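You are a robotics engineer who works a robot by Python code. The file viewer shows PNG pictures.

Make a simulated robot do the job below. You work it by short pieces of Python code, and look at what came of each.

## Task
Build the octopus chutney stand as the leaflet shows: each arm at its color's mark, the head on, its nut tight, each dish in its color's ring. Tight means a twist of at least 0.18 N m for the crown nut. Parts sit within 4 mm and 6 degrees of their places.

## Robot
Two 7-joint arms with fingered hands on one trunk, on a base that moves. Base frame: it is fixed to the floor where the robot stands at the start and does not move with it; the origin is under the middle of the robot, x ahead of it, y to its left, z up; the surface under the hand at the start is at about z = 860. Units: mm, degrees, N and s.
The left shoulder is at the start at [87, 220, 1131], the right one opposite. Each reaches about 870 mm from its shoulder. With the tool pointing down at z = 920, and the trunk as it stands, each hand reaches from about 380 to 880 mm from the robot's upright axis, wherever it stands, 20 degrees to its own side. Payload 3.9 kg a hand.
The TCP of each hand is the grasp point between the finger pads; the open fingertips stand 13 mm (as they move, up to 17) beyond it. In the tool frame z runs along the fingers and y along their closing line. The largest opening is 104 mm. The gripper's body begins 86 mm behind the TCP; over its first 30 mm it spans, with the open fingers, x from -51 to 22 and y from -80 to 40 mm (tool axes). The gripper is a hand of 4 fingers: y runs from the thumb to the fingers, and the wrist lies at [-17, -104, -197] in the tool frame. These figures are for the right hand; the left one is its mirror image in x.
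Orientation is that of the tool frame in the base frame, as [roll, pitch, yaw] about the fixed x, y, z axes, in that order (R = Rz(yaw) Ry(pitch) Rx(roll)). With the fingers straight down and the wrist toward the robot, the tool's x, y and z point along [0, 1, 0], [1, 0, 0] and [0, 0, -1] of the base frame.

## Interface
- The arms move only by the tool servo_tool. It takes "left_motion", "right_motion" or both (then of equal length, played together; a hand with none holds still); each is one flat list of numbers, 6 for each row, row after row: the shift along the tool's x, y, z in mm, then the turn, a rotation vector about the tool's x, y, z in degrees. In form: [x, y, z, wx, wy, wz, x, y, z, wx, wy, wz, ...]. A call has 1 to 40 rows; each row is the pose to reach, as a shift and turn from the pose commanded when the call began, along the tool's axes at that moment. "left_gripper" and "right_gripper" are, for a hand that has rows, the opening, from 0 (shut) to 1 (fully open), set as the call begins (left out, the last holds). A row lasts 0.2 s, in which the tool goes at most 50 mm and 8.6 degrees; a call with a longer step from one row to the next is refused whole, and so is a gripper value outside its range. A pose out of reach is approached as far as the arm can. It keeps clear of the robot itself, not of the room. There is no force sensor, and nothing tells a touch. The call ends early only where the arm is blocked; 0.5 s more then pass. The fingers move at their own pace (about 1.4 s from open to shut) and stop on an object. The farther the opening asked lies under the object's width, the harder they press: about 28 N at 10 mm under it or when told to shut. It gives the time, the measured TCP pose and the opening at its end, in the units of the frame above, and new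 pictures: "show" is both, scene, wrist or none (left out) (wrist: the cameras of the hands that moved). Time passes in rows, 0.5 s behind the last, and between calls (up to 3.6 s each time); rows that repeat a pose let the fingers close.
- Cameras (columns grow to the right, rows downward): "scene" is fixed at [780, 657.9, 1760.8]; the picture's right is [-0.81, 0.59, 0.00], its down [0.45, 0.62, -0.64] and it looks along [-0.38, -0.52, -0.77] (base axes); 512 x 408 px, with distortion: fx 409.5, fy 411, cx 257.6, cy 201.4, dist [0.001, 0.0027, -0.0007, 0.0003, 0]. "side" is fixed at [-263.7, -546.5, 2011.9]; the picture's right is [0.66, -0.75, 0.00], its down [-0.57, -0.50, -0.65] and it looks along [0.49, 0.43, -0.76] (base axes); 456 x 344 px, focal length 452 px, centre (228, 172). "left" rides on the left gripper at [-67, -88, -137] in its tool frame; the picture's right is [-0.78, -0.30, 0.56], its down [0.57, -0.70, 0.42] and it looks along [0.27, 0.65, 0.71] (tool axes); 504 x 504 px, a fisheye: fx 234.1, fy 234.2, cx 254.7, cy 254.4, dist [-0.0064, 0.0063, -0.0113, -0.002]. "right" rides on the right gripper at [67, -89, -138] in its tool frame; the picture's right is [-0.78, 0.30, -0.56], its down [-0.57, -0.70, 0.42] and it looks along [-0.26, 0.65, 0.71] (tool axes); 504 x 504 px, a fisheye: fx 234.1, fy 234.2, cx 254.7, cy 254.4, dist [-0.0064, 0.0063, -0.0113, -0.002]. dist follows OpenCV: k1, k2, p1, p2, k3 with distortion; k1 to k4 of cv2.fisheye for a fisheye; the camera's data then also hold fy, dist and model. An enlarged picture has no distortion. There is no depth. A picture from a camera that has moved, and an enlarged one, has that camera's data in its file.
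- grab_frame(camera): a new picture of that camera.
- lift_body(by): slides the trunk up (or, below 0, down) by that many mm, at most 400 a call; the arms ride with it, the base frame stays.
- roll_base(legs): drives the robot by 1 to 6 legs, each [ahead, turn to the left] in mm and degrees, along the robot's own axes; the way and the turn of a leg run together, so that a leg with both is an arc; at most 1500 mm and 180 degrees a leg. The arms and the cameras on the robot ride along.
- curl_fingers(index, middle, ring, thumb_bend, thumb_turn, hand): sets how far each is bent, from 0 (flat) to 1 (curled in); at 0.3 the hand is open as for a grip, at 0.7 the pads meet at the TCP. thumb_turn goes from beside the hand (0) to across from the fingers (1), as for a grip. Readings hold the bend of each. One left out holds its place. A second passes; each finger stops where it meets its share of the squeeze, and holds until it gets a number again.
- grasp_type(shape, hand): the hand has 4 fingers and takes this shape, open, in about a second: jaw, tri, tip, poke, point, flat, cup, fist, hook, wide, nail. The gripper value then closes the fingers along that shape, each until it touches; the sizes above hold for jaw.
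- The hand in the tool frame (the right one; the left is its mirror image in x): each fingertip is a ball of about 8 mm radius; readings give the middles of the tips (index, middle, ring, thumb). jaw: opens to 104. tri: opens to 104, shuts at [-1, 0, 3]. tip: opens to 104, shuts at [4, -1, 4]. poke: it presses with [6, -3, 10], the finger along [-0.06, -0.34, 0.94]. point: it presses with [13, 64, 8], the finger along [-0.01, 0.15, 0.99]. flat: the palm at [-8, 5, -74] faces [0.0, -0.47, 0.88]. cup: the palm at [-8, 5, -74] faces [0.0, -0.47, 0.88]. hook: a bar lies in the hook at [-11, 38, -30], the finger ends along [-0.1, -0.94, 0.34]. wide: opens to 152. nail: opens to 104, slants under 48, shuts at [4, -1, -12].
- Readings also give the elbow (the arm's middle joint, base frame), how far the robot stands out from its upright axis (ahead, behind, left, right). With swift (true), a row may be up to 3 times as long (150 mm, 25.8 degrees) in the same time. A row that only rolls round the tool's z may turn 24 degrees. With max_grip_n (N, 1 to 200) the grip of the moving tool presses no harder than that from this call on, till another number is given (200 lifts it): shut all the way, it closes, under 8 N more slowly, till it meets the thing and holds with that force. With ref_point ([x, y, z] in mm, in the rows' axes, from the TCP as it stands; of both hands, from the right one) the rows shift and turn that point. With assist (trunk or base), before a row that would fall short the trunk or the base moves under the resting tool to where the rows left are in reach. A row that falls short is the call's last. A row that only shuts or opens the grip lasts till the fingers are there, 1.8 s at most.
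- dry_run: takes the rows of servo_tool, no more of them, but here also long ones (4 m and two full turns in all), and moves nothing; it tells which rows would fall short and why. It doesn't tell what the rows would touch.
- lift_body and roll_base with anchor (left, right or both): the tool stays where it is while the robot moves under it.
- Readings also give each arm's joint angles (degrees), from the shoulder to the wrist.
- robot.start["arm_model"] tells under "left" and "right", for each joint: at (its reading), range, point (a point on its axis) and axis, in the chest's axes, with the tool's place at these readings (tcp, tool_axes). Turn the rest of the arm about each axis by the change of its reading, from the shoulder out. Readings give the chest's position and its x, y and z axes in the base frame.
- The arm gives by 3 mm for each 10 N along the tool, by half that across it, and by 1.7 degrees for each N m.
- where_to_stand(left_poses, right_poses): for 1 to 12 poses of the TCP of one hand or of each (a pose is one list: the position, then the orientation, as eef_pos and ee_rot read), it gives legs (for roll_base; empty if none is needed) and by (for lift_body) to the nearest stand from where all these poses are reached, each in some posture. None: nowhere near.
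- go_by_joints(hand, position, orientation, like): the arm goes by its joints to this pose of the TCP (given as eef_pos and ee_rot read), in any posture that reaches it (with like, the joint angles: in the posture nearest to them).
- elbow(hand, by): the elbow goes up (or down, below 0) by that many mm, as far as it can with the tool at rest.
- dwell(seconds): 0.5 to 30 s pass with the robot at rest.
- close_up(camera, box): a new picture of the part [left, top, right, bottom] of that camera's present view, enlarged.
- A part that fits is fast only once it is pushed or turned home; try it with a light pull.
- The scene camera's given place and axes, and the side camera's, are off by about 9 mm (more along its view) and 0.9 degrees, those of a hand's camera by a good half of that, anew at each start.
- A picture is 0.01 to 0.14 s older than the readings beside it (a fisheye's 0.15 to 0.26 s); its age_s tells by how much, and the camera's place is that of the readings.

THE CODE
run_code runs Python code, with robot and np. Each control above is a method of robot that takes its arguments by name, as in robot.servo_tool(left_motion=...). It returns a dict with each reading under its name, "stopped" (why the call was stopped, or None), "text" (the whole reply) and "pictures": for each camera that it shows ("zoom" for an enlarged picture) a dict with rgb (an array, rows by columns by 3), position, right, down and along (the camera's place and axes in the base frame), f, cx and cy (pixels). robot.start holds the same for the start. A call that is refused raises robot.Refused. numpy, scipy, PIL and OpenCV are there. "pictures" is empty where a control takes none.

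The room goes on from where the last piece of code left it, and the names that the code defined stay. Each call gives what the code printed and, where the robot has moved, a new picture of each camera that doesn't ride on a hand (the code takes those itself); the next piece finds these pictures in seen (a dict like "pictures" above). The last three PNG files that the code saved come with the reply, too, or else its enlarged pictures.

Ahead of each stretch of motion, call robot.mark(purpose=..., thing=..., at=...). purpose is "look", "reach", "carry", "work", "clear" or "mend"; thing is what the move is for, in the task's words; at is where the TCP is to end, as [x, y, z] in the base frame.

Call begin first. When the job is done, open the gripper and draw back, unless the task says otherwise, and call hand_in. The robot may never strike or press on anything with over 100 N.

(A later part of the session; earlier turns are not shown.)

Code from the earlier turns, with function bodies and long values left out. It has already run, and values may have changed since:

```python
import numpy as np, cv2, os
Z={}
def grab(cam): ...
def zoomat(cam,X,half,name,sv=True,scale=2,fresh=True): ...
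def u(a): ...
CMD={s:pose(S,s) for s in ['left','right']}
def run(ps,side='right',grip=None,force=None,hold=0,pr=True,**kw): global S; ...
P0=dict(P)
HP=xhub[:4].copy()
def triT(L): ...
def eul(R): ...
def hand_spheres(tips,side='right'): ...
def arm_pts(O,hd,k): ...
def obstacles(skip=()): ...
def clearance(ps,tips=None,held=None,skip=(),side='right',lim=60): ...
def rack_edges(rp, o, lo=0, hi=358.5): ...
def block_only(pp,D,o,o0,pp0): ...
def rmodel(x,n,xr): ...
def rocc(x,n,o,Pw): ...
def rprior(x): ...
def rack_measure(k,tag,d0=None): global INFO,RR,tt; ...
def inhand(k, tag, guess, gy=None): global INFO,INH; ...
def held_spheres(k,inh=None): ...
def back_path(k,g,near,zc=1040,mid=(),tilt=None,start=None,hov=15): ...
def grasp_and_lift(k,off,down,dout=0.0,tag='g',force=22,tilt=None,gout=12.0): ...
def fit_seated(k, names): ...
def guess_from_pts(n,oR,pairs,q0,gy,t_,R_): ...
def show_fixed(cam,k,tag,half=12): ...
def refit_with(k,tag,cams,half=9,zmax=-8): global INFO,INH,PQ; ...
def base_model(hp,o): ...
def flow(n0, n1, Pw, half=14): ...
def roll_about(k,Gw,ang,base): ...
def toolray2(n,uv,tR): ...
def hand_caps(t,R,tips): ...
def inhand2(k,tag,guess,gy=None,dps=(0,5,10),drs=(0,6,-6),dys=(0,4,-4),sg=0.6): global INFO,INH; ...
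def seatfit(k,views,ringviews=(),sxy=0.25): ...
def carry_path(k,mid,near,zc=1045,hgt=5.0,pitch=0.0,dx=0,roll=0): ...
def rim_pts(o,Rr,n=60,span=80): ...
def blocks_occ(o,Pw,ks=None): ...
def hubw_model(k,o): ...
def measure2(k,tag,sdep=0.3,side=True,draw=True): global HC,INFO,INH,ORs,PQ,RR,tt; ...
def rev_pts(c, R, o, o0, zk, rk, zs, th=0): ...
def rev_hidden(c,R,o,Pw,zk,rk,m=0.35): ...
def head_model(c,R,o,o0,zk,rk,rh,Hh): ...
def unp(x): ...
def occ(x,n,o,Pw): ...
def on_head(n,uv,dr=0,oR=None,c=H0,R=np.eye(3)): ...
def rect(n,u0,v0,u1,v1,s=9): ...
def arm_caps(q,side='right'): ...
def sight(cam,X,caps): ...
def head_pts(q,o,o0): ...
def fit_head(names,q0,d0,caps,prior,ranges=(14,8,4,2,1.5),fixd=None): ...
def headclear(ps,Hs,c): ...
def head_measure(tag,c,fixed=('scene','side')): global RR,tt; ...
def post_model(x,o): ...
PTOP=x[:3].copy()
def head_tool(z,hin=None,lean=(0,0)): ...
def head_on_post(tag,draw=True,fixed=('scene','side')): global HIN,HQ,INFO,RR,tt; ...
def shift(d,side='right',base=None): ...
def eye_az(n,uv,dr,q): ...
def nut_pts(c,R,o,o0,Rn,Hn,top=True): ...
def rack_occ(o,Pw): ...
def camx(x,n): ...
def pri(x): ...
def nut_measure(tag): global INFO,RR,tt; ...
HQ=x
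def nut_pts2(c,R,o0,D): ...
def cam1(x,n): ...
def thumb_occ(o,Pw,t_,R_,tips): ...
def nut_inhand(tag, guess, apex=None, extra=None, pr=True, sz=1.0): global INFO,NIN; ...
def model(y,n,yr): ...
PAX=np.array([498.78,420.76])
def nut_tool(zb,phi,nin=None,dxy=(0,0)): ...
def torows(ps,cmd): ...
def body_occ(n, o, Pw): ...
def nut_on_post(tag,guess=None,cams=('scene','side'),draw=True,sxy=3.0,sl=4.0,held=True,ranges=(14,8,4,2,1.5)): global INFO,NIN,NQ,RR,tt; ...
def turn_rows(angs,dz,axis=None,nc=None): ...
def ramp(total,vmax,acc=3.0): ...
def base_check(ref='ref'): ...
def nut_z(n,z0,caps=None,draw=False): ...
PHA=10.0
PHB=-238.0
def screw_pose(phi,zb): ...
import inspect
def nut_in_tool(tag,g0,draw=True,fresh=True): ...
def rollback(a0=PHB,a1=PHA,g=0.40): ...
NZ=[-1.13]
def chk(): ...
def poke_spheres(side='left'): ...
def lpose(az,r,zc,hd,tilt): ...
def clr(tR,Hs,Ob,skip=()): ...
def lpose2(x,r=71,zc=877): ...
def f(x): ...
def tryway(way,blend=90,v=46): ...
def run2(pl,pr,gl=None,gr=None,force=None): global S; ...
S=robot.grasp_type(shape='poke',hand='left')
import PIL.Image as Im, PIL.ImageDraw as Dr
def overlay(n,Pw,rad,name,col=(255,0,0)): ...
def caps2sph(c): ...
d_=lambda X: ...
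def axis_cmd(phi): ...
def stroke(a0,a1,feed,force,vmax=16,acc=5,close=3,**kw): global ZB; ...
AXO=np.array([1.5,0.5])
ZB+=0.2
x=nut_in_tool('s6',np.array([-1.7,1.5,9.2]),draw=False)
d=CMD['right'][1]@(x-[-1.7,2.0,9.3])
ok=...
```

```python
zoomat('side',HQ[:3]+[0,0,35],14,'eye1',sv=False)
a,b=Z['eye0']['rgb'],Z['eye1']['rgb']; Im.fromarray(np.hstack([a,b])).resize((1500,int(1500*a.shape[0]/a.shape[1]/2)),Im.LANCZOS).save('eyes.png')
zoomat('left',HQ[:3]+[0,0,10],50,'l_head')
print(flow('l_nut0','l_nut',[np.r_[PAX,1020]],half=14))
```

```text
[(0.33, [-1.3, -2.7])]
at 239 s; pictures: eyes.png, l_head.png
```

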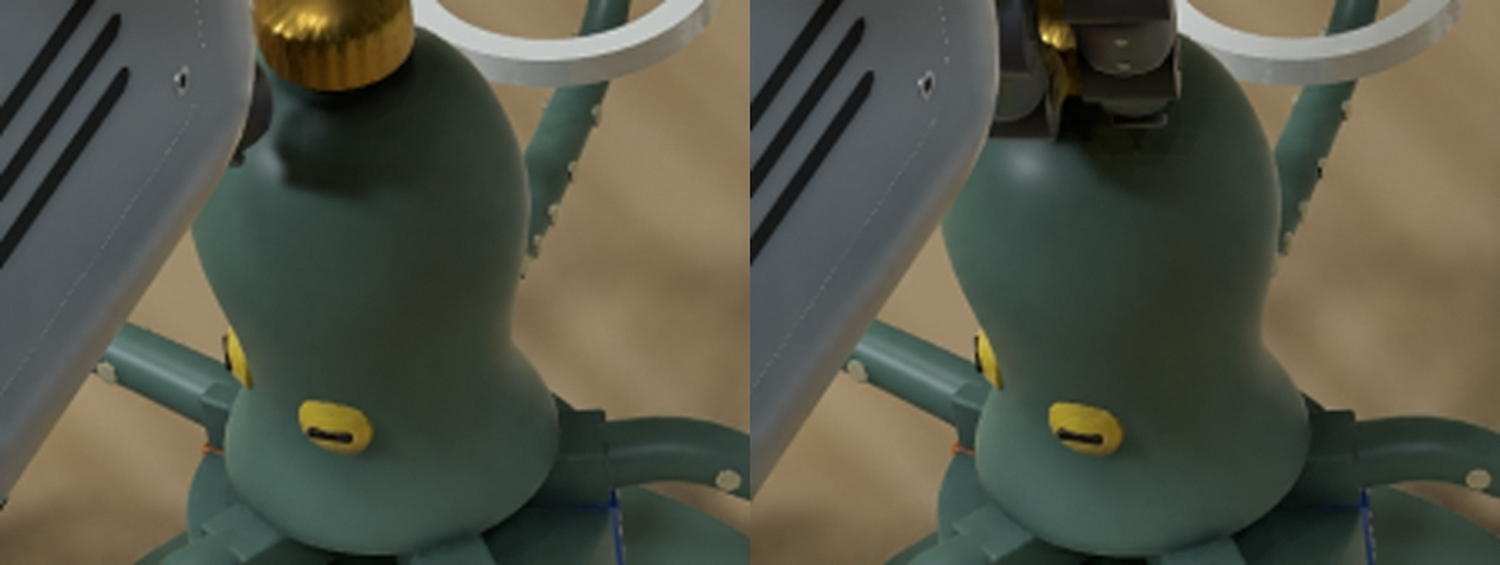

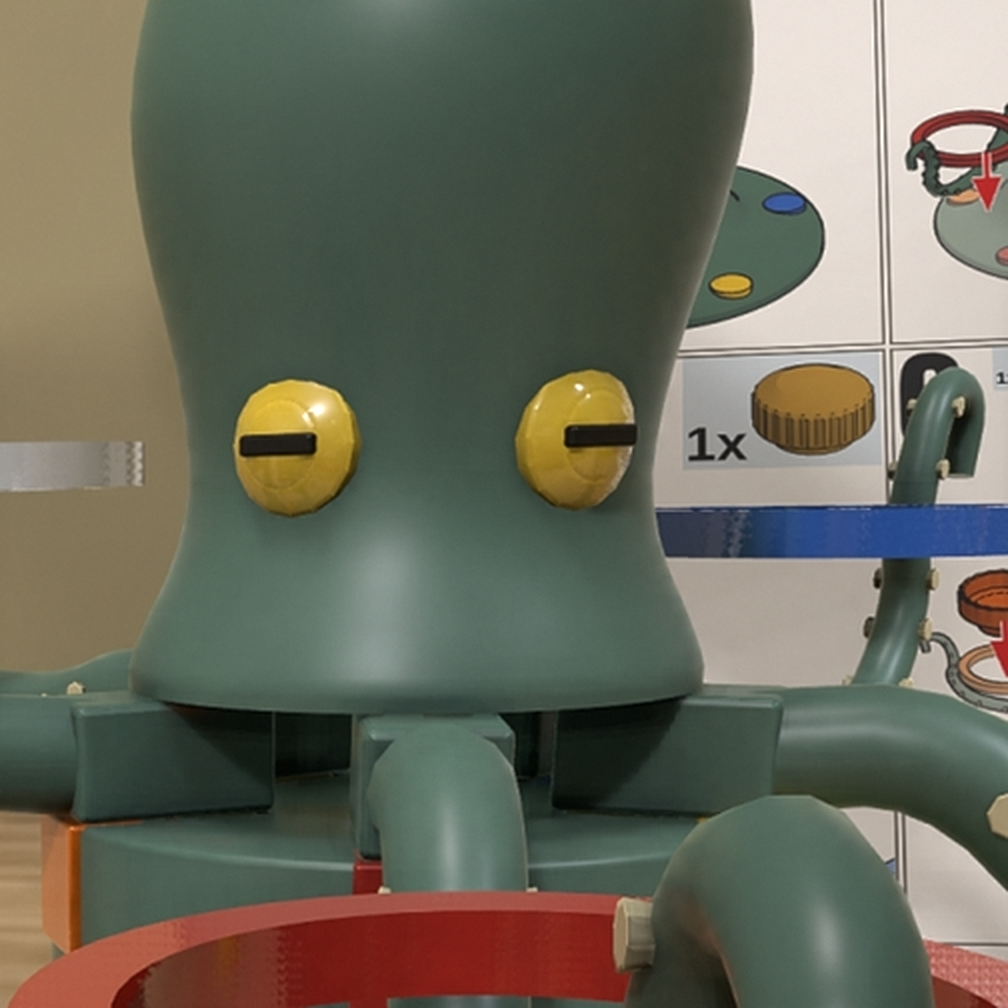

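```python
robot.mark(purpose='work',thing='crown nut',at=[float(v) for v in screw_pose(PHB,ZB-0.2)[0]])
Z['l_nut1']=Z['l_nut']
an=ramp(PHB+140,8.3,2.5); ps=[screw_pose(-140+a,ZB-0.2*abs(a)/98) for a in an]; ZB-=0.2
ok=run(ps,hold=1); NZ.append(-3.45); chk()
zoomat('left',np.r_[PAX,1033],22,'l_nut'); print(S['left_eef_pos'])
nut_in_tool('s7d',np.array([-1.7,1.5,9.2]),draw=True)
zoomat('side',HQ[:3]+[0,0,35],14,'eye2',sv=False)
```

```text
t 242.6 stop None pos [498.6, 419.3, 1038.9] rot [180.0, -0.1, -148.0] w 17.5
  q [55.0, 49.6, -80.8, 96.4, -78.7, 42.3, 122.2] chest [129.3, 256.8, 1435.7] base [131.0, 254.7, 22.7]
  tips [[8.3, 14.4, 2.8], [-11.3, 14.5, 3.9], [-29.8, -4.6, -64.1], [0.3, -17.7, 2.1]] bend [0.65, 0.64, 1.0, 0.62, 1.0]
  err [-0.72 -0.3  -1.39] [-0.05  0.08 -0.  ]
nut (np.float64(-3.76), np.float64(-0.06), 70) step -0.31
 scene [(0.79, [0.66, -1.55]), (0.96, [0.47, -2.26]), (0.49, [-0.93, -1.52]), (0.93, [0.46, -1.62]), (0, [0.0, 0.0])]
 side  [(0.94, [0.06, 0.04]), (0.81, [0.11, -2.07]), (0.63, [0.47, -0.58])]
[452.2, 475.0, 874.6]
nut in tool [-2.65  2.05  9.86] sd [0.2  0.36 0.51] inl 50
at 243 s; pictures: scene, side, n_side.png, l_nut.png, s7d_nr_fit.png
```

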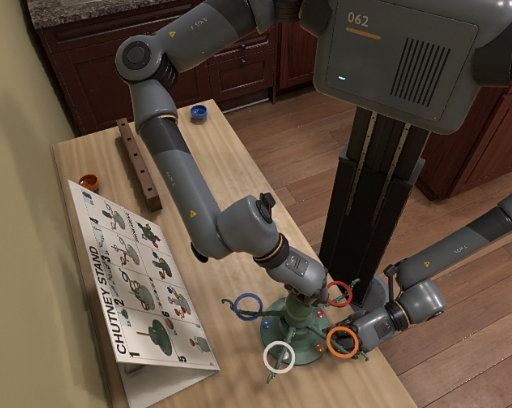

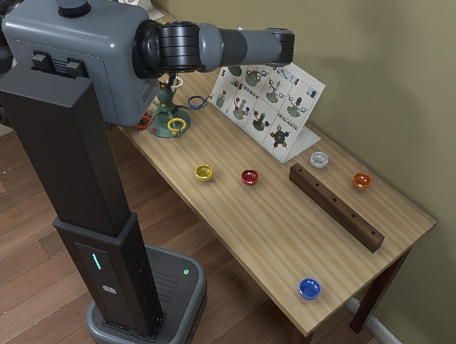

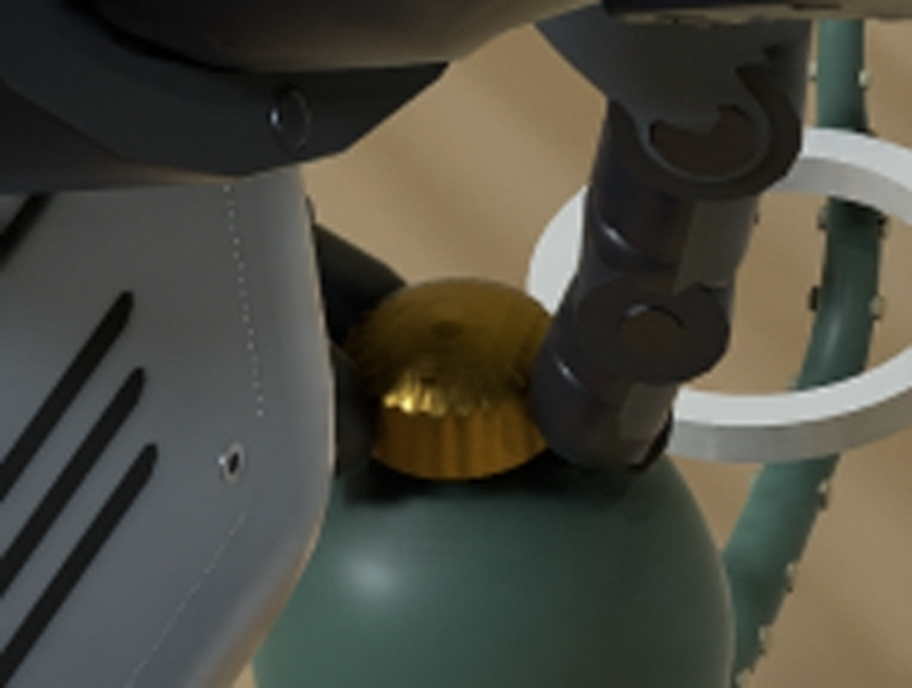

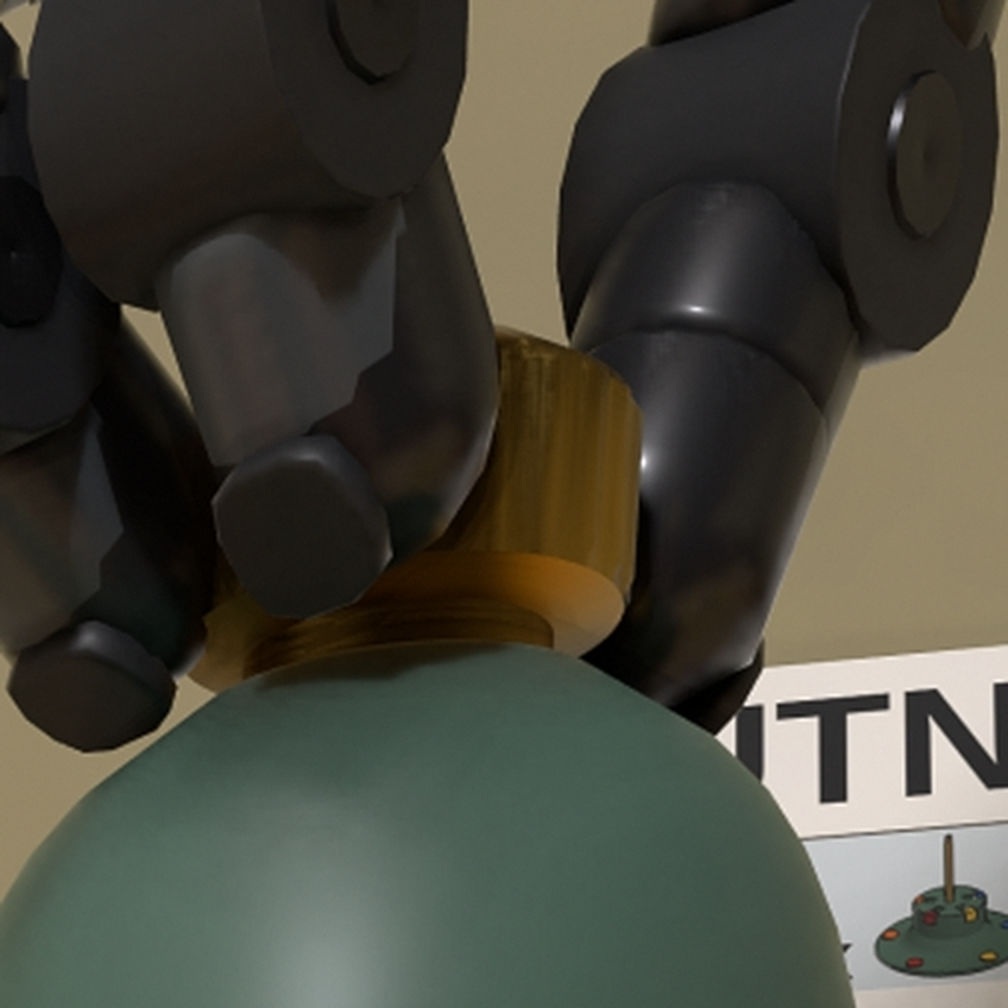

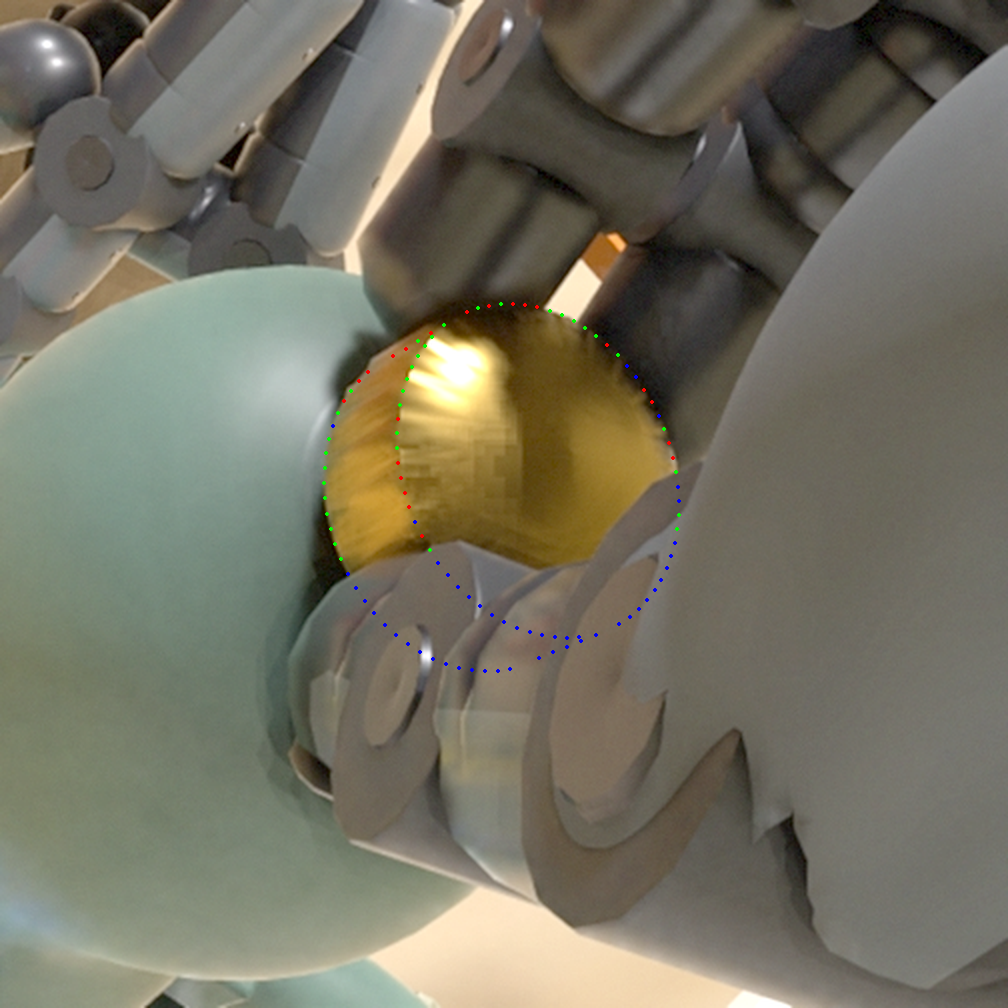

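```python
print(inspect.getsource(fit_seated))
zoomat('scene',HP[:3]+[0,0,10],75,'st_scene',sv=False)
for k in 'wbo':
    try: print(k,fit_seated(k,['st_scene']))
    except Exception as e: print(k,e)
a,b=Z['eye0']['rgb'],Z['eye2']['rgb']; Im.fromarray(np.hstack([a,b])).resize((1500,int(1500*a.shape[0]/a.shape[1]/2)),Im.LANCZOS).save('eyes.png')
zoomat('left',HP[:3]+[0,0,8],35,'l_head')
```

```text
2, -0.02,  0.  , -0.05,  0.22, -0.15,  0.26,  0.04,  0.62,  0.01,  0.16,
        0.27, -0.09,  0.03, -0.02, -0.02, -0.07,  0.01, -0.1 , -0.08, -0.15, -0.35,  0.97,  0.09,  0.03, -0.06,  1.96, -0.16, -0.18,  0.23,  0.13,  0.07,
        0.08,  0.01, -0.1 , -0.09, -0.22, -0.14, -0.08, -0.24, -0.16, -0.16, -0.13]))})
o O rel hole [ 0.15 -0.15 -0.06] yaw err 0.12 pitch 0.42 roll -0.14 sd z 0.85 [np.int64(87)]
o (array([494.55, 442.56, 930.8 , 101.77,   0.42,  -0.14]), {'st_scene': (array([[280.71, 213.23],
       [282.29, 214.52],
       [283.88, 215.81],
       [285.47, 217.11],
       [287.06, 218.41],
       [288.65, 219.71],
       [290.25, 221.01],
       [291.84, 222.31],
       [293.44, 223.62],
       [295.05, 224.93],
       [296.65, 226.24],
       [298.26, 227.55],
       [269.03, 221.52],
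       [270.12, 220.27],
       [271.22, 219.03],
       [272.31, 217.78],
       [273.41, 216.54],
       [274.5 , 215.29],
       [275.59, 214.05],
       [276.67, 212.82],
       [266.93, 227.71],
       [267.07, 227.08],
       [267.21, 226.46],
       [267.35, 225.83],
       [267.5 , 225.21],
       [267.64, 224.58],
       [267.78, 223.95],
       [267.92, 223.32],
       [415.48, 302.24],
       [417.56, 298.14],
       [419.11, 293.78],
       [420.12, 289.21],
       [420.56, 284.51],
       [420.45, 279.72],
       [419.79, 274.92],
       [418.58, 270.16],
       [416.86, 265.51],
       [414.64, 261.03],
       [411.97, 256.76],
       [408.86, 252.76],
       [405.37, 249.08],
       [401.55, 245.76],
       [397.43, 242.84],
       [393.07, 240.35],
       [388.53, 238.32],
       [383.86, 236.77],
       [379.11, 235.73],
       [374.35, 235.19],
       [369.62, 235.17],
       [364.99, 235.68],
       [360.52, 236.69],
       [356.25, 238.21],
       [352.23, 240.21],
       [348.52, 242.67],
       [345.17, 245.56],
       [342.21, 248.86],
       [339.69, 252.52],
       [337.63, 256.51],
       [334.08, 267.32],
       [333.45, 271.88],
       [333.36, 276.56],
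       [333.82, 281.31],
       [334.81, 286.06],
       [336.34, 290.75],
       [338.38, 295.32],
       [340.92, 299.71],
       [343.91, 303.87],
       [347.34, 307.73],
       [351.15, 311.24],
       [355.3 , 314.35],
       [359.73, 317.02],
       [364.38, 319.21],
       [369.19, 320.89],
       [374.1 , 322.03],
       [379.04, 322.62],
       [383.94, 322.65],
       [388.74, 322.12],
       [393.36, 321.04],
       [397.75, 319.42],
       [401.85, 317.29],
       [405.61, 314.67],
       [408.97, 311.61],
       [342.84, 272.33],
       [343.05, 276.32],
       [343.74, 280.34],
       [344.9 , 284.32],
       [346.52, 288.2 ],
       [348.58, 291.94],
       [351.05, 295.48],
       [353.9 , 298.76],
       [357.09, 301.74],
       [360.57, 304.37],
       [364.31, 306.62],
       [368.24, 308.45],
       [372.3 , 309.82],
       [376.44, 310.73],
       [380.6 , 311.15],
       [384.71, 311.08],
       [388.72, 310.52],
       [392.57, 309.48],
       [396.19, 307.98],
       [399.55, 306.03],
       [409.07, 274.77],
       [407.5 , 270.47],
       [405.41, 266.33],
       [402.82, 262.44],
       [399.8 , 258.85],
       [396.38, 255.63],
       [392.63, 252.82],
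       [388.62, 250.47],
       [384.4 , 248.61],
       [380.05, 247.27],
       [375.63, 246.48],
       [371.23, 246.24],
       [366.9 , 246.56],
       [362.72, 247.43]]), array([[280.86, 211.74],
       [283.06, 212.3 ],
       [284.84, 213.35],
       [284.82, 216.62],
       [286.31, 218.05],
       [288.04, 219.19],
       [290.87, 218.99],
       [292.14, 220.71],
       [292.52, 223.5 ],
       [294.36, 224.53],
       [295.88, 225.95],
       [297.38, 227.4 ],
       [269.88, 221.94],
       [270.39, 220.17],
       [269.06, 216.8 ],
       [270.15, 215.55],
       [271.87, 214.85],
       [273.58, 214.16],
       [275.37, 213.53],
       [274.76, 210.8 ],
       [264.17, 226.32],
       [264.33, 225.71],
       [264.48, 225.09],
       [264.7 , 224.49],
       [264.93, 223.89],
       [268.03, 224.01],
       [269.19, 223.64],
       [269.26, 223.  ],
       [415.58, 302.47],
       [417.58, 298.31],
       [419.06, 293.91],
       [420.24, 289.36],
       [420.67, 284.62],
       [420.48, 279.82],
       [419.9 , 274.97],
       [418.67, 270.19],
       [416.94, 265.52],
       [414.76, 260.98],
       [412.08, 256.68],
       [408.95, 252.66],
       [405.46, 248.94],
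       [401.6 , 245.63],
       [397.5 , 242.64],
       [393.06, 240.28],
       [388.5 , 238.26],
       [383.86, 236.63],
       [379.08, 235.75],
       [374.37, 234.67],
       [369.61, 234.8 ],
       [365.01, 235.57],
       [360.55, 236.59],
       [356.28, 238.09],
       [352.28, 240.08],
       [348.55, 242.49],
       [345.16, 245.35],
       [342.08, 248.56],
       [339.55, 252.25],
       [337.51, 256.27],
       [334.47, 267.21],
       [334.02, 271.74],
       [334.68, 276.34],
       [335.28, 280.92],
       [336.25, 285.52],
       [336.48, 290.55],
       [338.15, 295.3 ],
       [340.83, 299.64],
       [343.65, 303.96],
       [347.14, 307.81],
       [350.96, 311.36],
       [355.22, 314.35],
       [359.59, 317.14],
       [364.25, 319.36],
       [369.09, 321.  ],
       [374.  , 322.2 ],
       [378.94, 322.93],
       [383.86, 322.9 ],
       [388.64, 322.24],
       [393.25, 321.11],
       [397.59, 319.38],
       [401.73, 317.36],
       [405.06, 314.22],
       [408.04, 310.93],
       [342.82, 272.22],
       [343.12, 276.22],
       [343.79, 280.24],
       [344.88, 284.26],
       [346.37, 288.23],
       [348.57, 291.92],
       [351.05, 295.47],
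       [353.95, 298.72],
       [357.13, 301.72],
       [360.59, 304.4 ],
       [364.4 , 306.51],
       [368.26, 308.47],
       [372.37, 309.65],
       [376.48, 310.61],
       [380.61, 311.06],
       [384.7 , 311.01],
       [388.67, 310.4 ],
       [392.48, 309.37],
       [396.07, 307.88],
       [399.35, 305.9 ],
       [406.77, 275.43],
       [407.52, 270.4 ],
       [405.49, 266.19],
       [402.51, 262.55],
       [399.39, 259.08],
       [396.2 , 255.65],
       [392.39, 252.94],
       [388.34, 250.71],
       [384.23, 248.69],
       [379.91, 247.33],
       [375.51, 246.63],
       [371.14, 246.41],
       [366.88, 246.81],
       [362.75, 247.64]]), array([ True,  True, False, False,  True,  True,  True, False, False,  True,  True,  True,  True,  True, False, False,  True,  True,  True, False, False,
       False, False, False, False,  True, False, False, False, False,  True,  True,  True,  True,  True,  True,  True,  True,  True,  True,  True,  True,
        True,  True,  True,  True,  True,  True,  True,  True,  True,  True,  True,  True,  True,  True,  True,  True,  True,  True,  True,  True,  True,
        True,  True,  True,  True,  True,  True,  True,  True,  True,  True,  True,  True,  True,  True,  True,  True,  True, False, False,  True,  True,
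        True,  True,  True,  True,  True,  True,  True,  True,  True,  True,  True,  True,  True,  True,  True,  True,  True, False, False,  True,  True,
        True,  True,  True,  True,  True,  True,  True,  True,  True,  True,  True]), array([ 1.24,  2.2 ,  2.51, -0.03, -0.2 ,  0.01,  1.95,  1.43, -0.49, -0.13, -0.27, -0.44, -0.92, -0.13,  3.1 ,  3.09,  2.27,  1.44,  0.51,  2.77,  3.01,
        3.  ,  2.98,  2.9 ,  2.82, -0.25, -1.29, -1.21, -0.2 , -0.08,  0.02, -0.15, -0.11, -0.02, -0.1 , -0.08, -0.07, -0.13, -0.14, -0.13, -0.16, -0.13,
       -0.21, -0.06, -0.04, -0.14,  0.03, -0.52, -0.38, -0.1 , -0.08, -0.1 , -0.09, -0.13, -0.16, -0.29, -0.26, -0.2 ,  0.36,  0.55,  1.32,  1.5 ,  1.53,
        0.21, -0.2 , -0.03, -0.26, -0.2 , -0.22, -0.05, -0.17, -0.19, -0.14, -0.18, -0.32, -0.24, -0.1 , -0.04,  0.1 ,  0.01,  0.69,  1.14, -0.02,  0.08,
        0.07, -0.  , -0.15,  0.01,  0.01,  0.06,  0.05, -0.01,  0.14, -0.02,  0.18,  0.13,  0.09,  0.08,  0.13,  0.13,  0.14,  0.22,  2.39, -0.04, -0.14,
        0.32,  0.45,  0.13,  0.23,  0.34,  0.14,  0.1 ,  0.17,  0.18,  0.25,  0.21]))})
at 243 s; pictures: eyes.png, l_head.png
```

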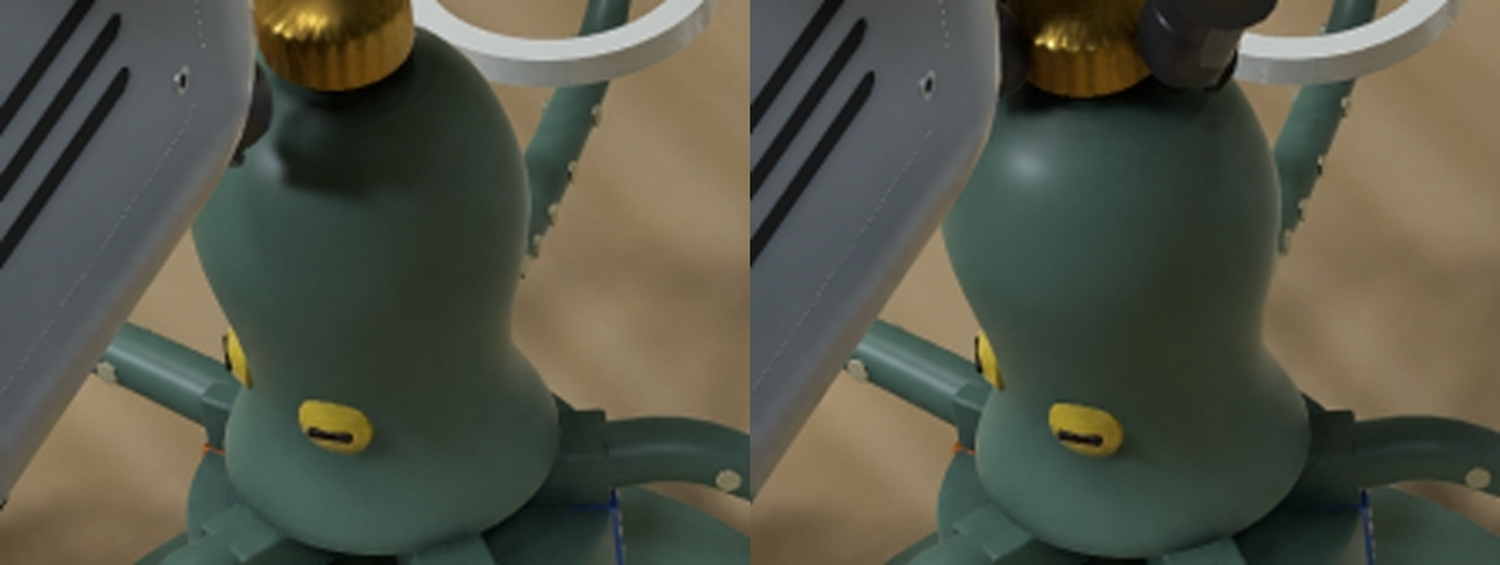

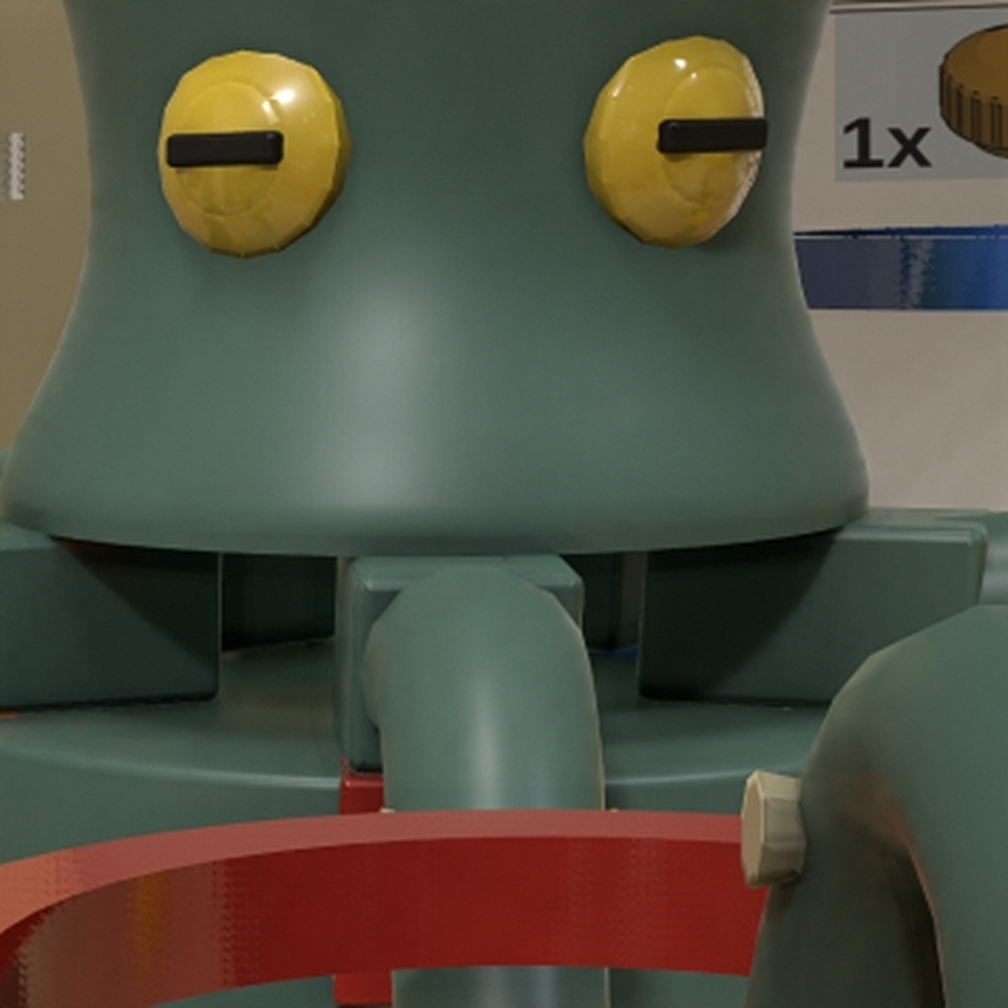

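```python
print(ZB-PTOP[2]); ZB-=0.3
robot.mark(purpose='work',thing='crown nut',at=[float(v) for v in screw_pose(-140,ZB)[0]])
ok=rollback(); x=nut_in_tool('s8',np.array([-1.7,1.5,9.2]),draw=False); d=CMD['right'][1]@(x-[-1.7,2.0,9.3]); print(d)
zoomat('left',np.r_[PAX,1033],22,'l_nut0'); zoomat('side',np.r_[PAX,1040],12,'n_side0',sv=False); print(nut_z('n_side0',PTOP[2]-3.7))
if ok and np.abs(d).max()<3.5:
    ok=stroke(PHA,-140,0.0,18,vmax=10,acc=2.5,hold=1)
zoomat('left',np.r_[PAX,1033],22,'l_nut'); print(S['left_eef_pos']); base_check()
nut_in_tool('s8d',np.array([-1.7,1.5,9.2]),draw=True)
```

```text
-4.160000000000082
nut in tool [-1.4   1.55 10.85] sd [0.12 0.17 0.27] inl 84
[-0.49  0.22 -1.55]
(np.float64(-3.71), np.float64(0.1), 79)
t 253.2 stop None pos [504.1, 416.3, 1041.1] rot [179.9, -0.7, -49.9] w 15.0
  q [71.0, 20.8, -89.5, 64.6, -74.6, 95.3, 38.6] chest [130.1, 252.8, 1434.3] base [131.0, 254.7, 22.6]
  tips [[8.3, 8.1, 1.5], [-11.2, 17.2, 4.4], [-30.3, -4.3, -64.6], [2.8, -13.7, 1.9]] bend [0.71, 0.62, 1.0, 0.64, 1.0]
  err [ 2.04 -4.24  1.11] [-0.6  -0.37  0.1 ]
[452.3, 475.1, 874.8]
 scene [(0, [0.0, 0.0]), (0.96, [0.5, -3.91]), (0.47, [-0.68, -0.44]), (0.66, [-0.61, -3.61]), (0.57, [2.86, -3.34])]
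 side  [(0.95, [-0.9, -0.11]), (0.75, [-2.57, -2.76]), (0.59, [-0.97, -0.78])]
nut in tool [-1.3  10.41 11.63] sd [0.44 0.52 0.79] inl 24
at 253 s; pictures: scene, side, l_nut0.png, l_nut.png, s8d_nr_fit.png
```

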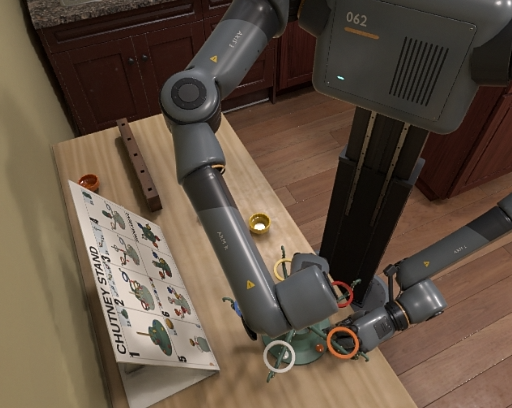

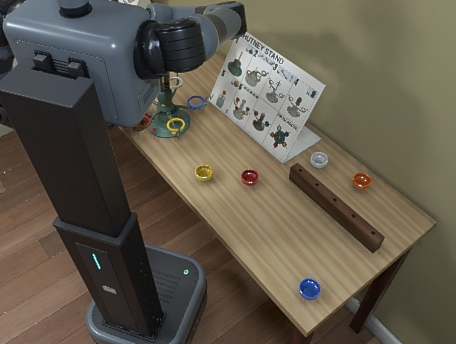

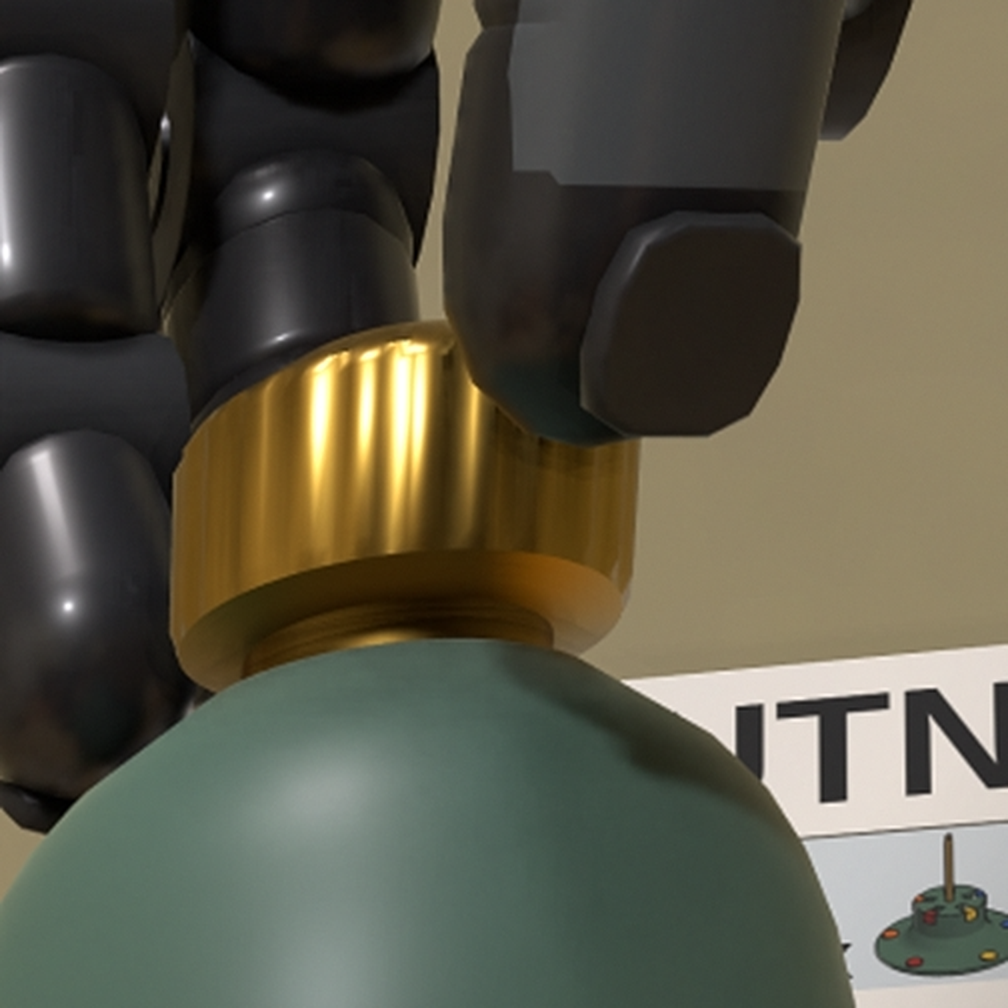

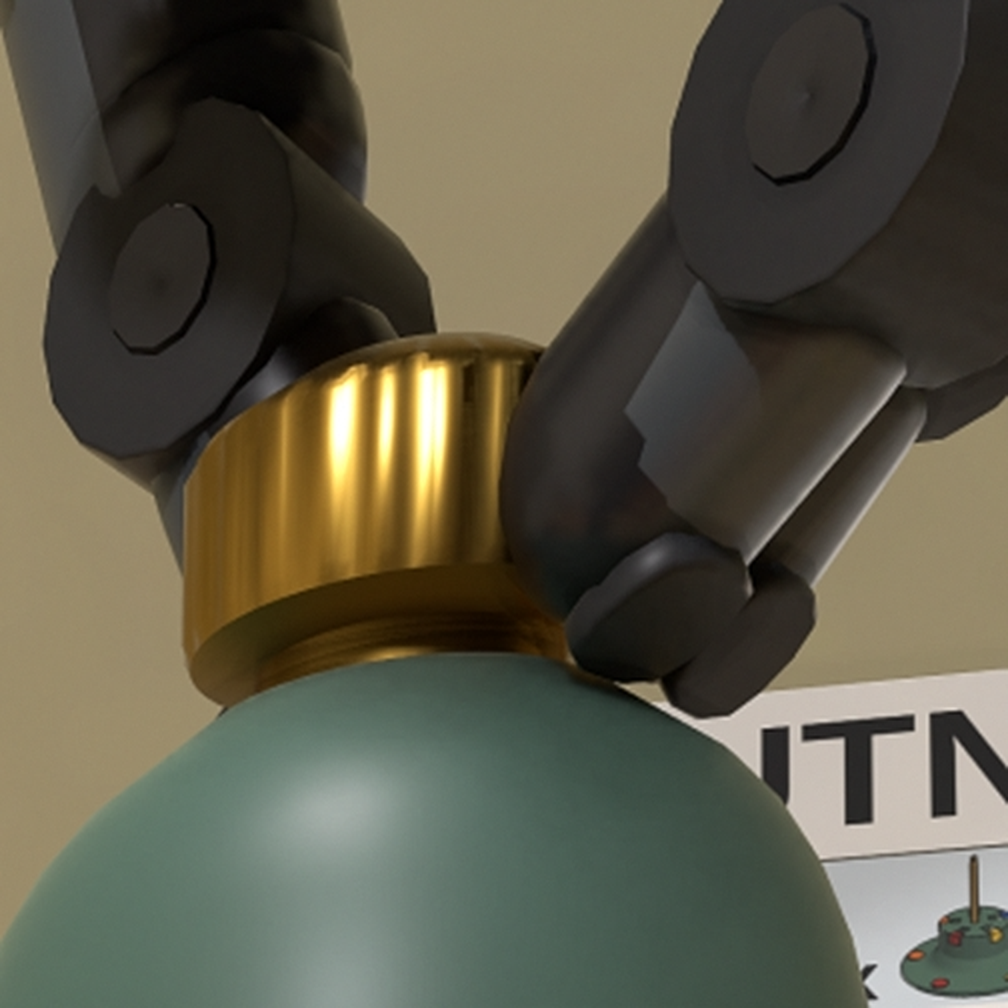

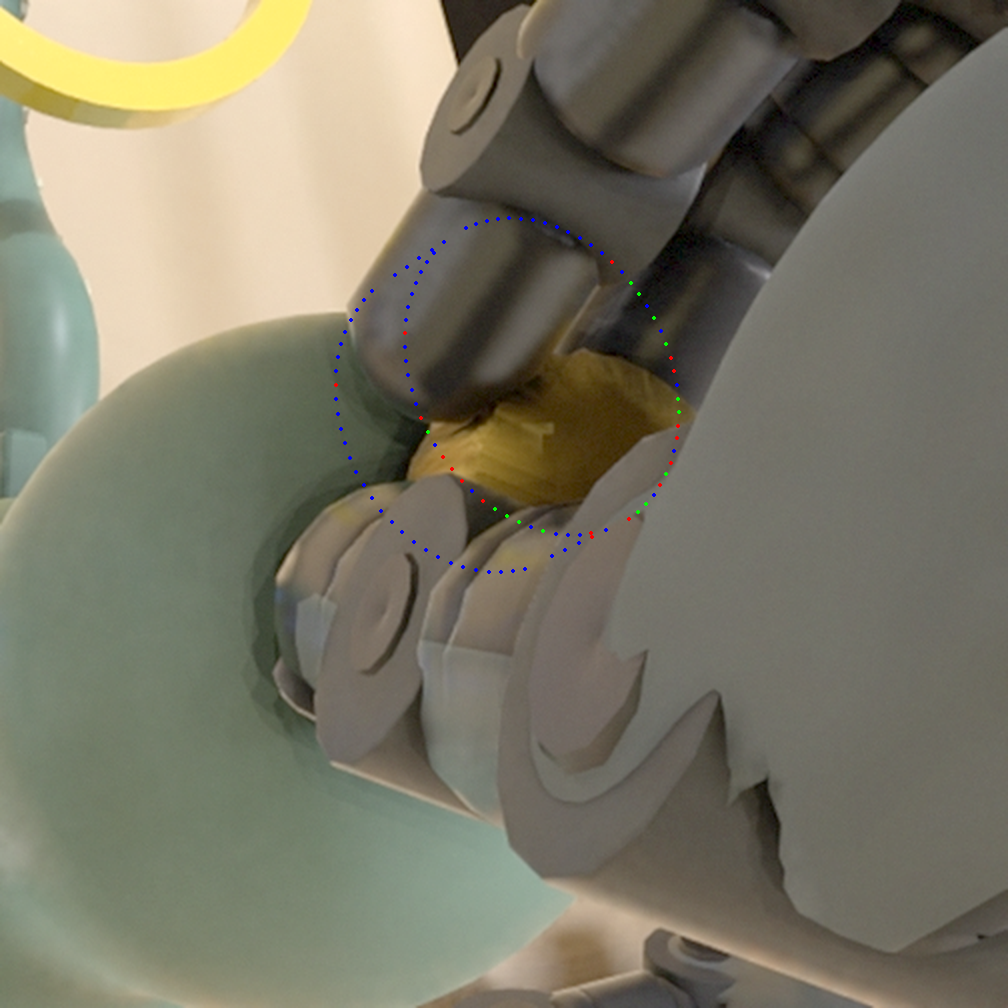

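```python
print(S['text'][:1200])
zoomat('side',HP[:3]+[0,0,10],32,'b_side'); zoomat('left',HP[:3]+[0,0,0],90,'l_all')
zoomat('side',HQ[:3]+[0,0,35],14,'eye3',sv=False)
a,b=Z['eye2']['rgb'],Z['eye3']['rgb']; Im.fromarray(np.hstack([a,b])).resize((1500,int(1500*a.shape[0]/a.shape[1]/2)),Im.LANCZOS).save('eyes.png')
print(flow('ref_side','b_side',[P0['dotr'],P0['dotb'],HP[:3]+[0,0,22]+22*u(-151)]))
```

```text
time_s: 253.2
left_eef_pos: [452.3, 475.1, 874.8]
left_ee_rot: [142.9, 36.9, 85.5]
left_gripper_width: 0.0
left_shape: poke
left_bend: [0.7, 0.93, 0.95, 1.0, 1.0]
left_fingertips: [[-6.9, 1.7, 3.3], [11.4, -4.5, -46.0], [29.3, -7.2, -54.1], [-6.8, -4.3, -39.7]]
left_joint angles: [-15.2, 30.5, -47.1, 85.1, 24.1, 25.1, 27.6]
left_elbow: [4.6, 581.9, 1176.9]
right_eef_pos: [504.1, 416.3, 1041.1]
right_ee_rot: [179.9, -0.7, -49.9]
right_gripper_width: 15.0
right_shape: tri
right_bend: [0.71, 0.62, 1.0, 0.64, 1.0]
right_fingertips: [[8.3, 8.1, 1.5], [-11.2, 17.2, 4.4], [-30.3, -4.3, -64.6], [2.8, -13.7, 1.9]]
right_joint angles: [71.0, 20.8, -89.5, 64.6, -74.6, 95.3, 38.6]
right_elbow: [555.7, 179.4, 1354.0]
right joints allow a turn about the tool's z of: [120.0, -320.0]
trunk travel left (down, up): [-888.0, 52.0]
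robot x, y, heading: [131.0, 254.7, 22.6]
stands out: [602.0, 243.0, 428.0, 314.0]
chest position: [130.1, 252.8, 1434.3]
chest axes: [[0.923, 0.3847, 0.0006], [-0.3847, 0.923, 0.0015], [0.0, -0.0016, 1.0]]
[(0.93, [-0.93, -0.13]), (0.89, [-1.95, -0.88]), (0.98, [-1.96, 0.39])]
at 253 s; pictures: b_side.png, l_all.png, eyes.png
```

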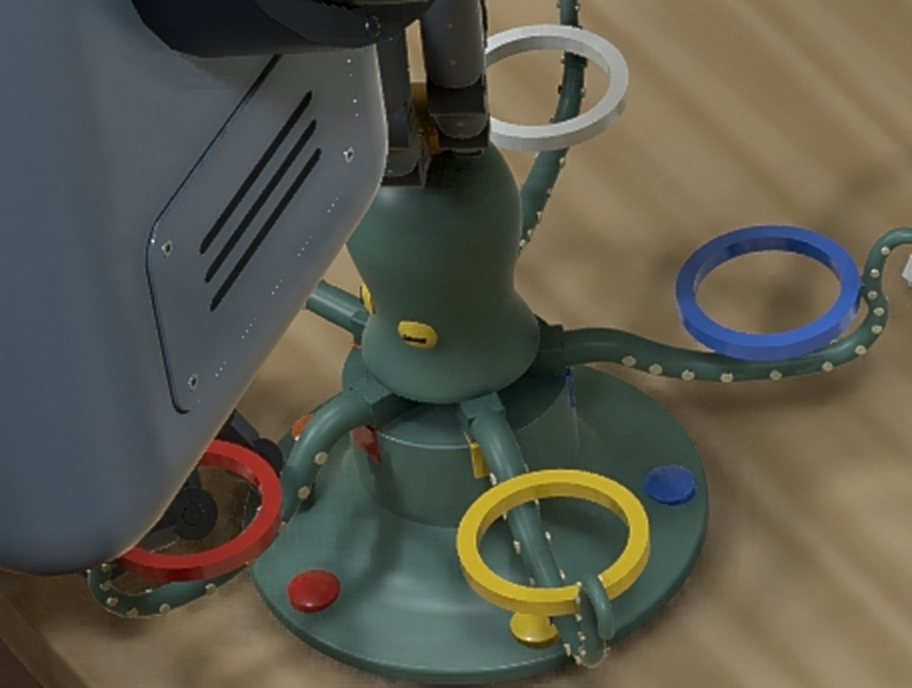

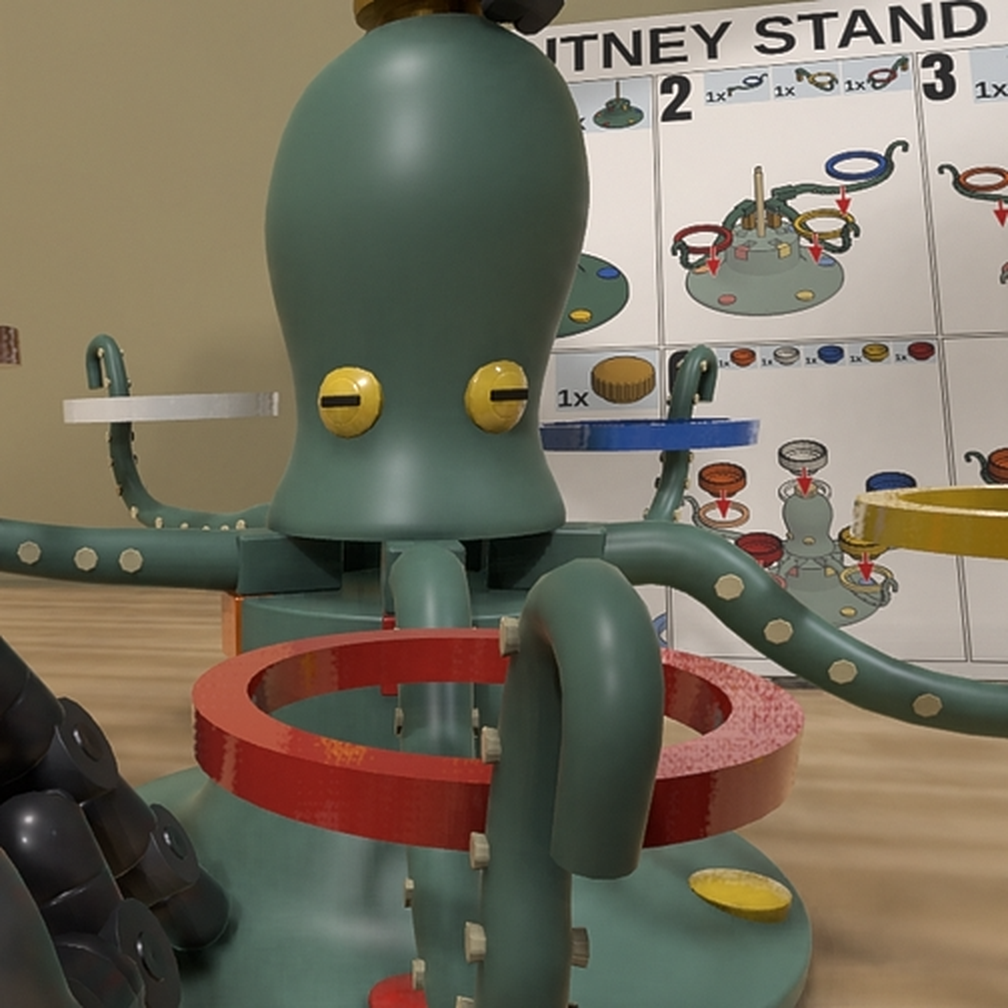

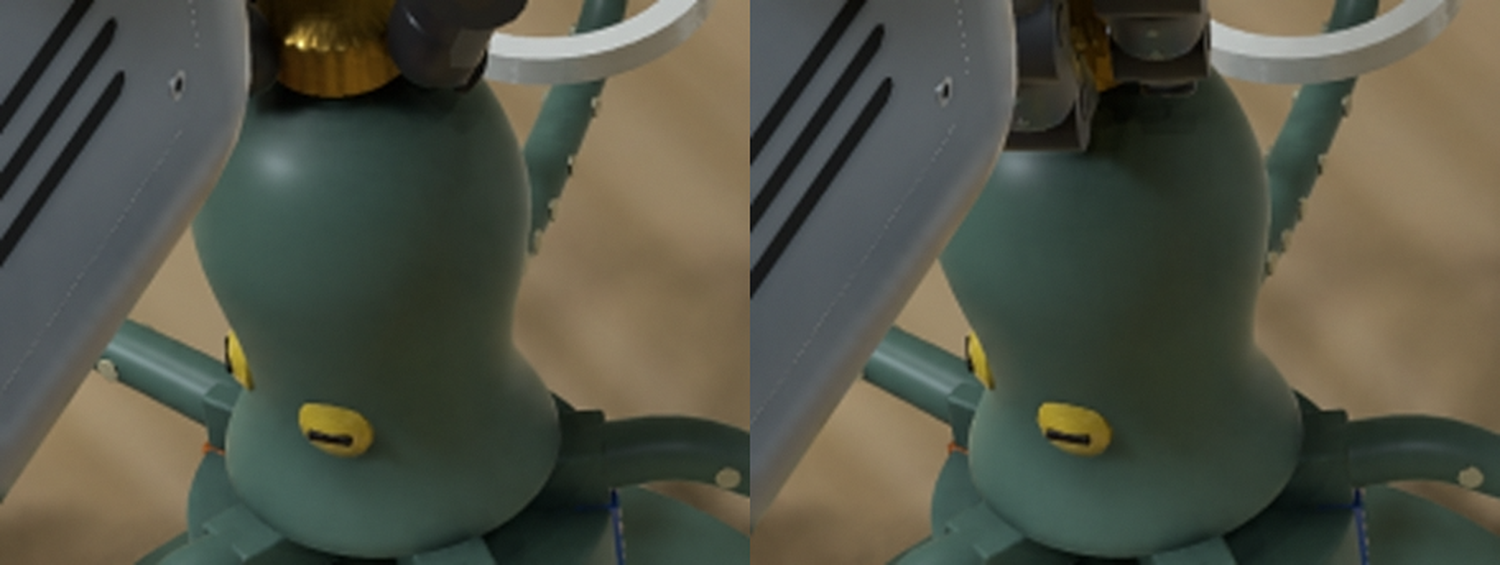

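```python
def snap(tag):
    p=grab('right'); Z[tag]=dict(p); return p
def camrot(pa,pb):
    # rotation+shift of the right camera between two full pictures, from the table and floor texture (table plane z=860)
    g=lambda p:cv2.createCLAHE(3,(8,8)).apply(cv2.cvtColor(p['rgb'],cv2.COLOR_RGB2GRAY))
    A,B=g(pa),g(pb); c=cv2.goodFeaturesToTrack(A,1500,0.005,5); c2,st,er=cv2.calcOpticalFlowPyrLK(A,B,c,None,winSize=(17,17),maxLevel=2)
    cb,_,_=cv2.calcOpticalFlowPyrLK(B,A,c2,None,winSize=(17,17),maxLevel=2); m=(st[:,0]==1)&(np.linalg.norm(cb-c,axis=2)[:,0]<0.1)
    return c[m,0],c2[m,0]
pa=snap('tw_a'); Sa=S
robot.mark(purpose='work',thing='crown nut',at=[float(v) for v in CMD['right'][0]])
ok=run([CMD['right']]*3,grip=0.40,force=200)
pb=snap('tw_b'); ca,cb=camrot(pa,pb)
im=Im.fromarray(pa['rgb']).resize((1008,1008),Im.LANCZOS); d=Dr.Draw(im)
for a,b in zip(ca,cb): d.line([a[0]*2,a[1]*2,a[0]*2+(b[0]-a[0])*10,a[1]*2+(b[1]-a[1])*10],fill=(0,255,0)); d.ellipse([a[0]*2-1,a[1]*2-1,a[0]*2+1,a[1]*2+1],fill=(255,0,0))
im.save('tw.png')
zoomat('left',np.r_[PAX,1033],22,'l_nut2'); zoomat('side',np.r_[PAX,1040],12,'n_side'); print(nut_z('n_side',PTOP[2]-3.8)); base_check()
```

```text
t 255.2 stop None pos [501.5, 420.8, 1040.6] rot [-179.8, -0.2, -50.0] w 41.9
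  q [71.0, 20.6, -89.4, 64.8, -74.5, 95.0, 38.6] chest [128.7, 256.6, 1434.9] base [131.0, 254.7, 22.7]
  tips [[8.6, 28.1, 3.9], [-11.4, 29.1, 4.3], [-29.5, -6.8, -54.1], [0.0, -29.7, 2.8]] bend [0.54, 0.54, 0.95, 0.54, 1.0]
  err [-0.56  0.26  0.61] [-0.02 -0.28  0.  ]
(np.float64(-4.2), np.float64(1.4), 34)
 scene [(0.72, [2.15, -0.52]), (0.96, [-0.03, -3.31]), (0.53, [-1.34, -0.94]), (0.94, [1.82, -0.79]), (0.52, [1.55, -2.35])]
 side  [(0.91, [-0.76, -0.01]), (0.82, [-1.53, -2.06]), (0.59, [-0.19, -0.66])]
at 255 s; pictures: scene, side, tw.png, l_nut2.png, n_side.png
```

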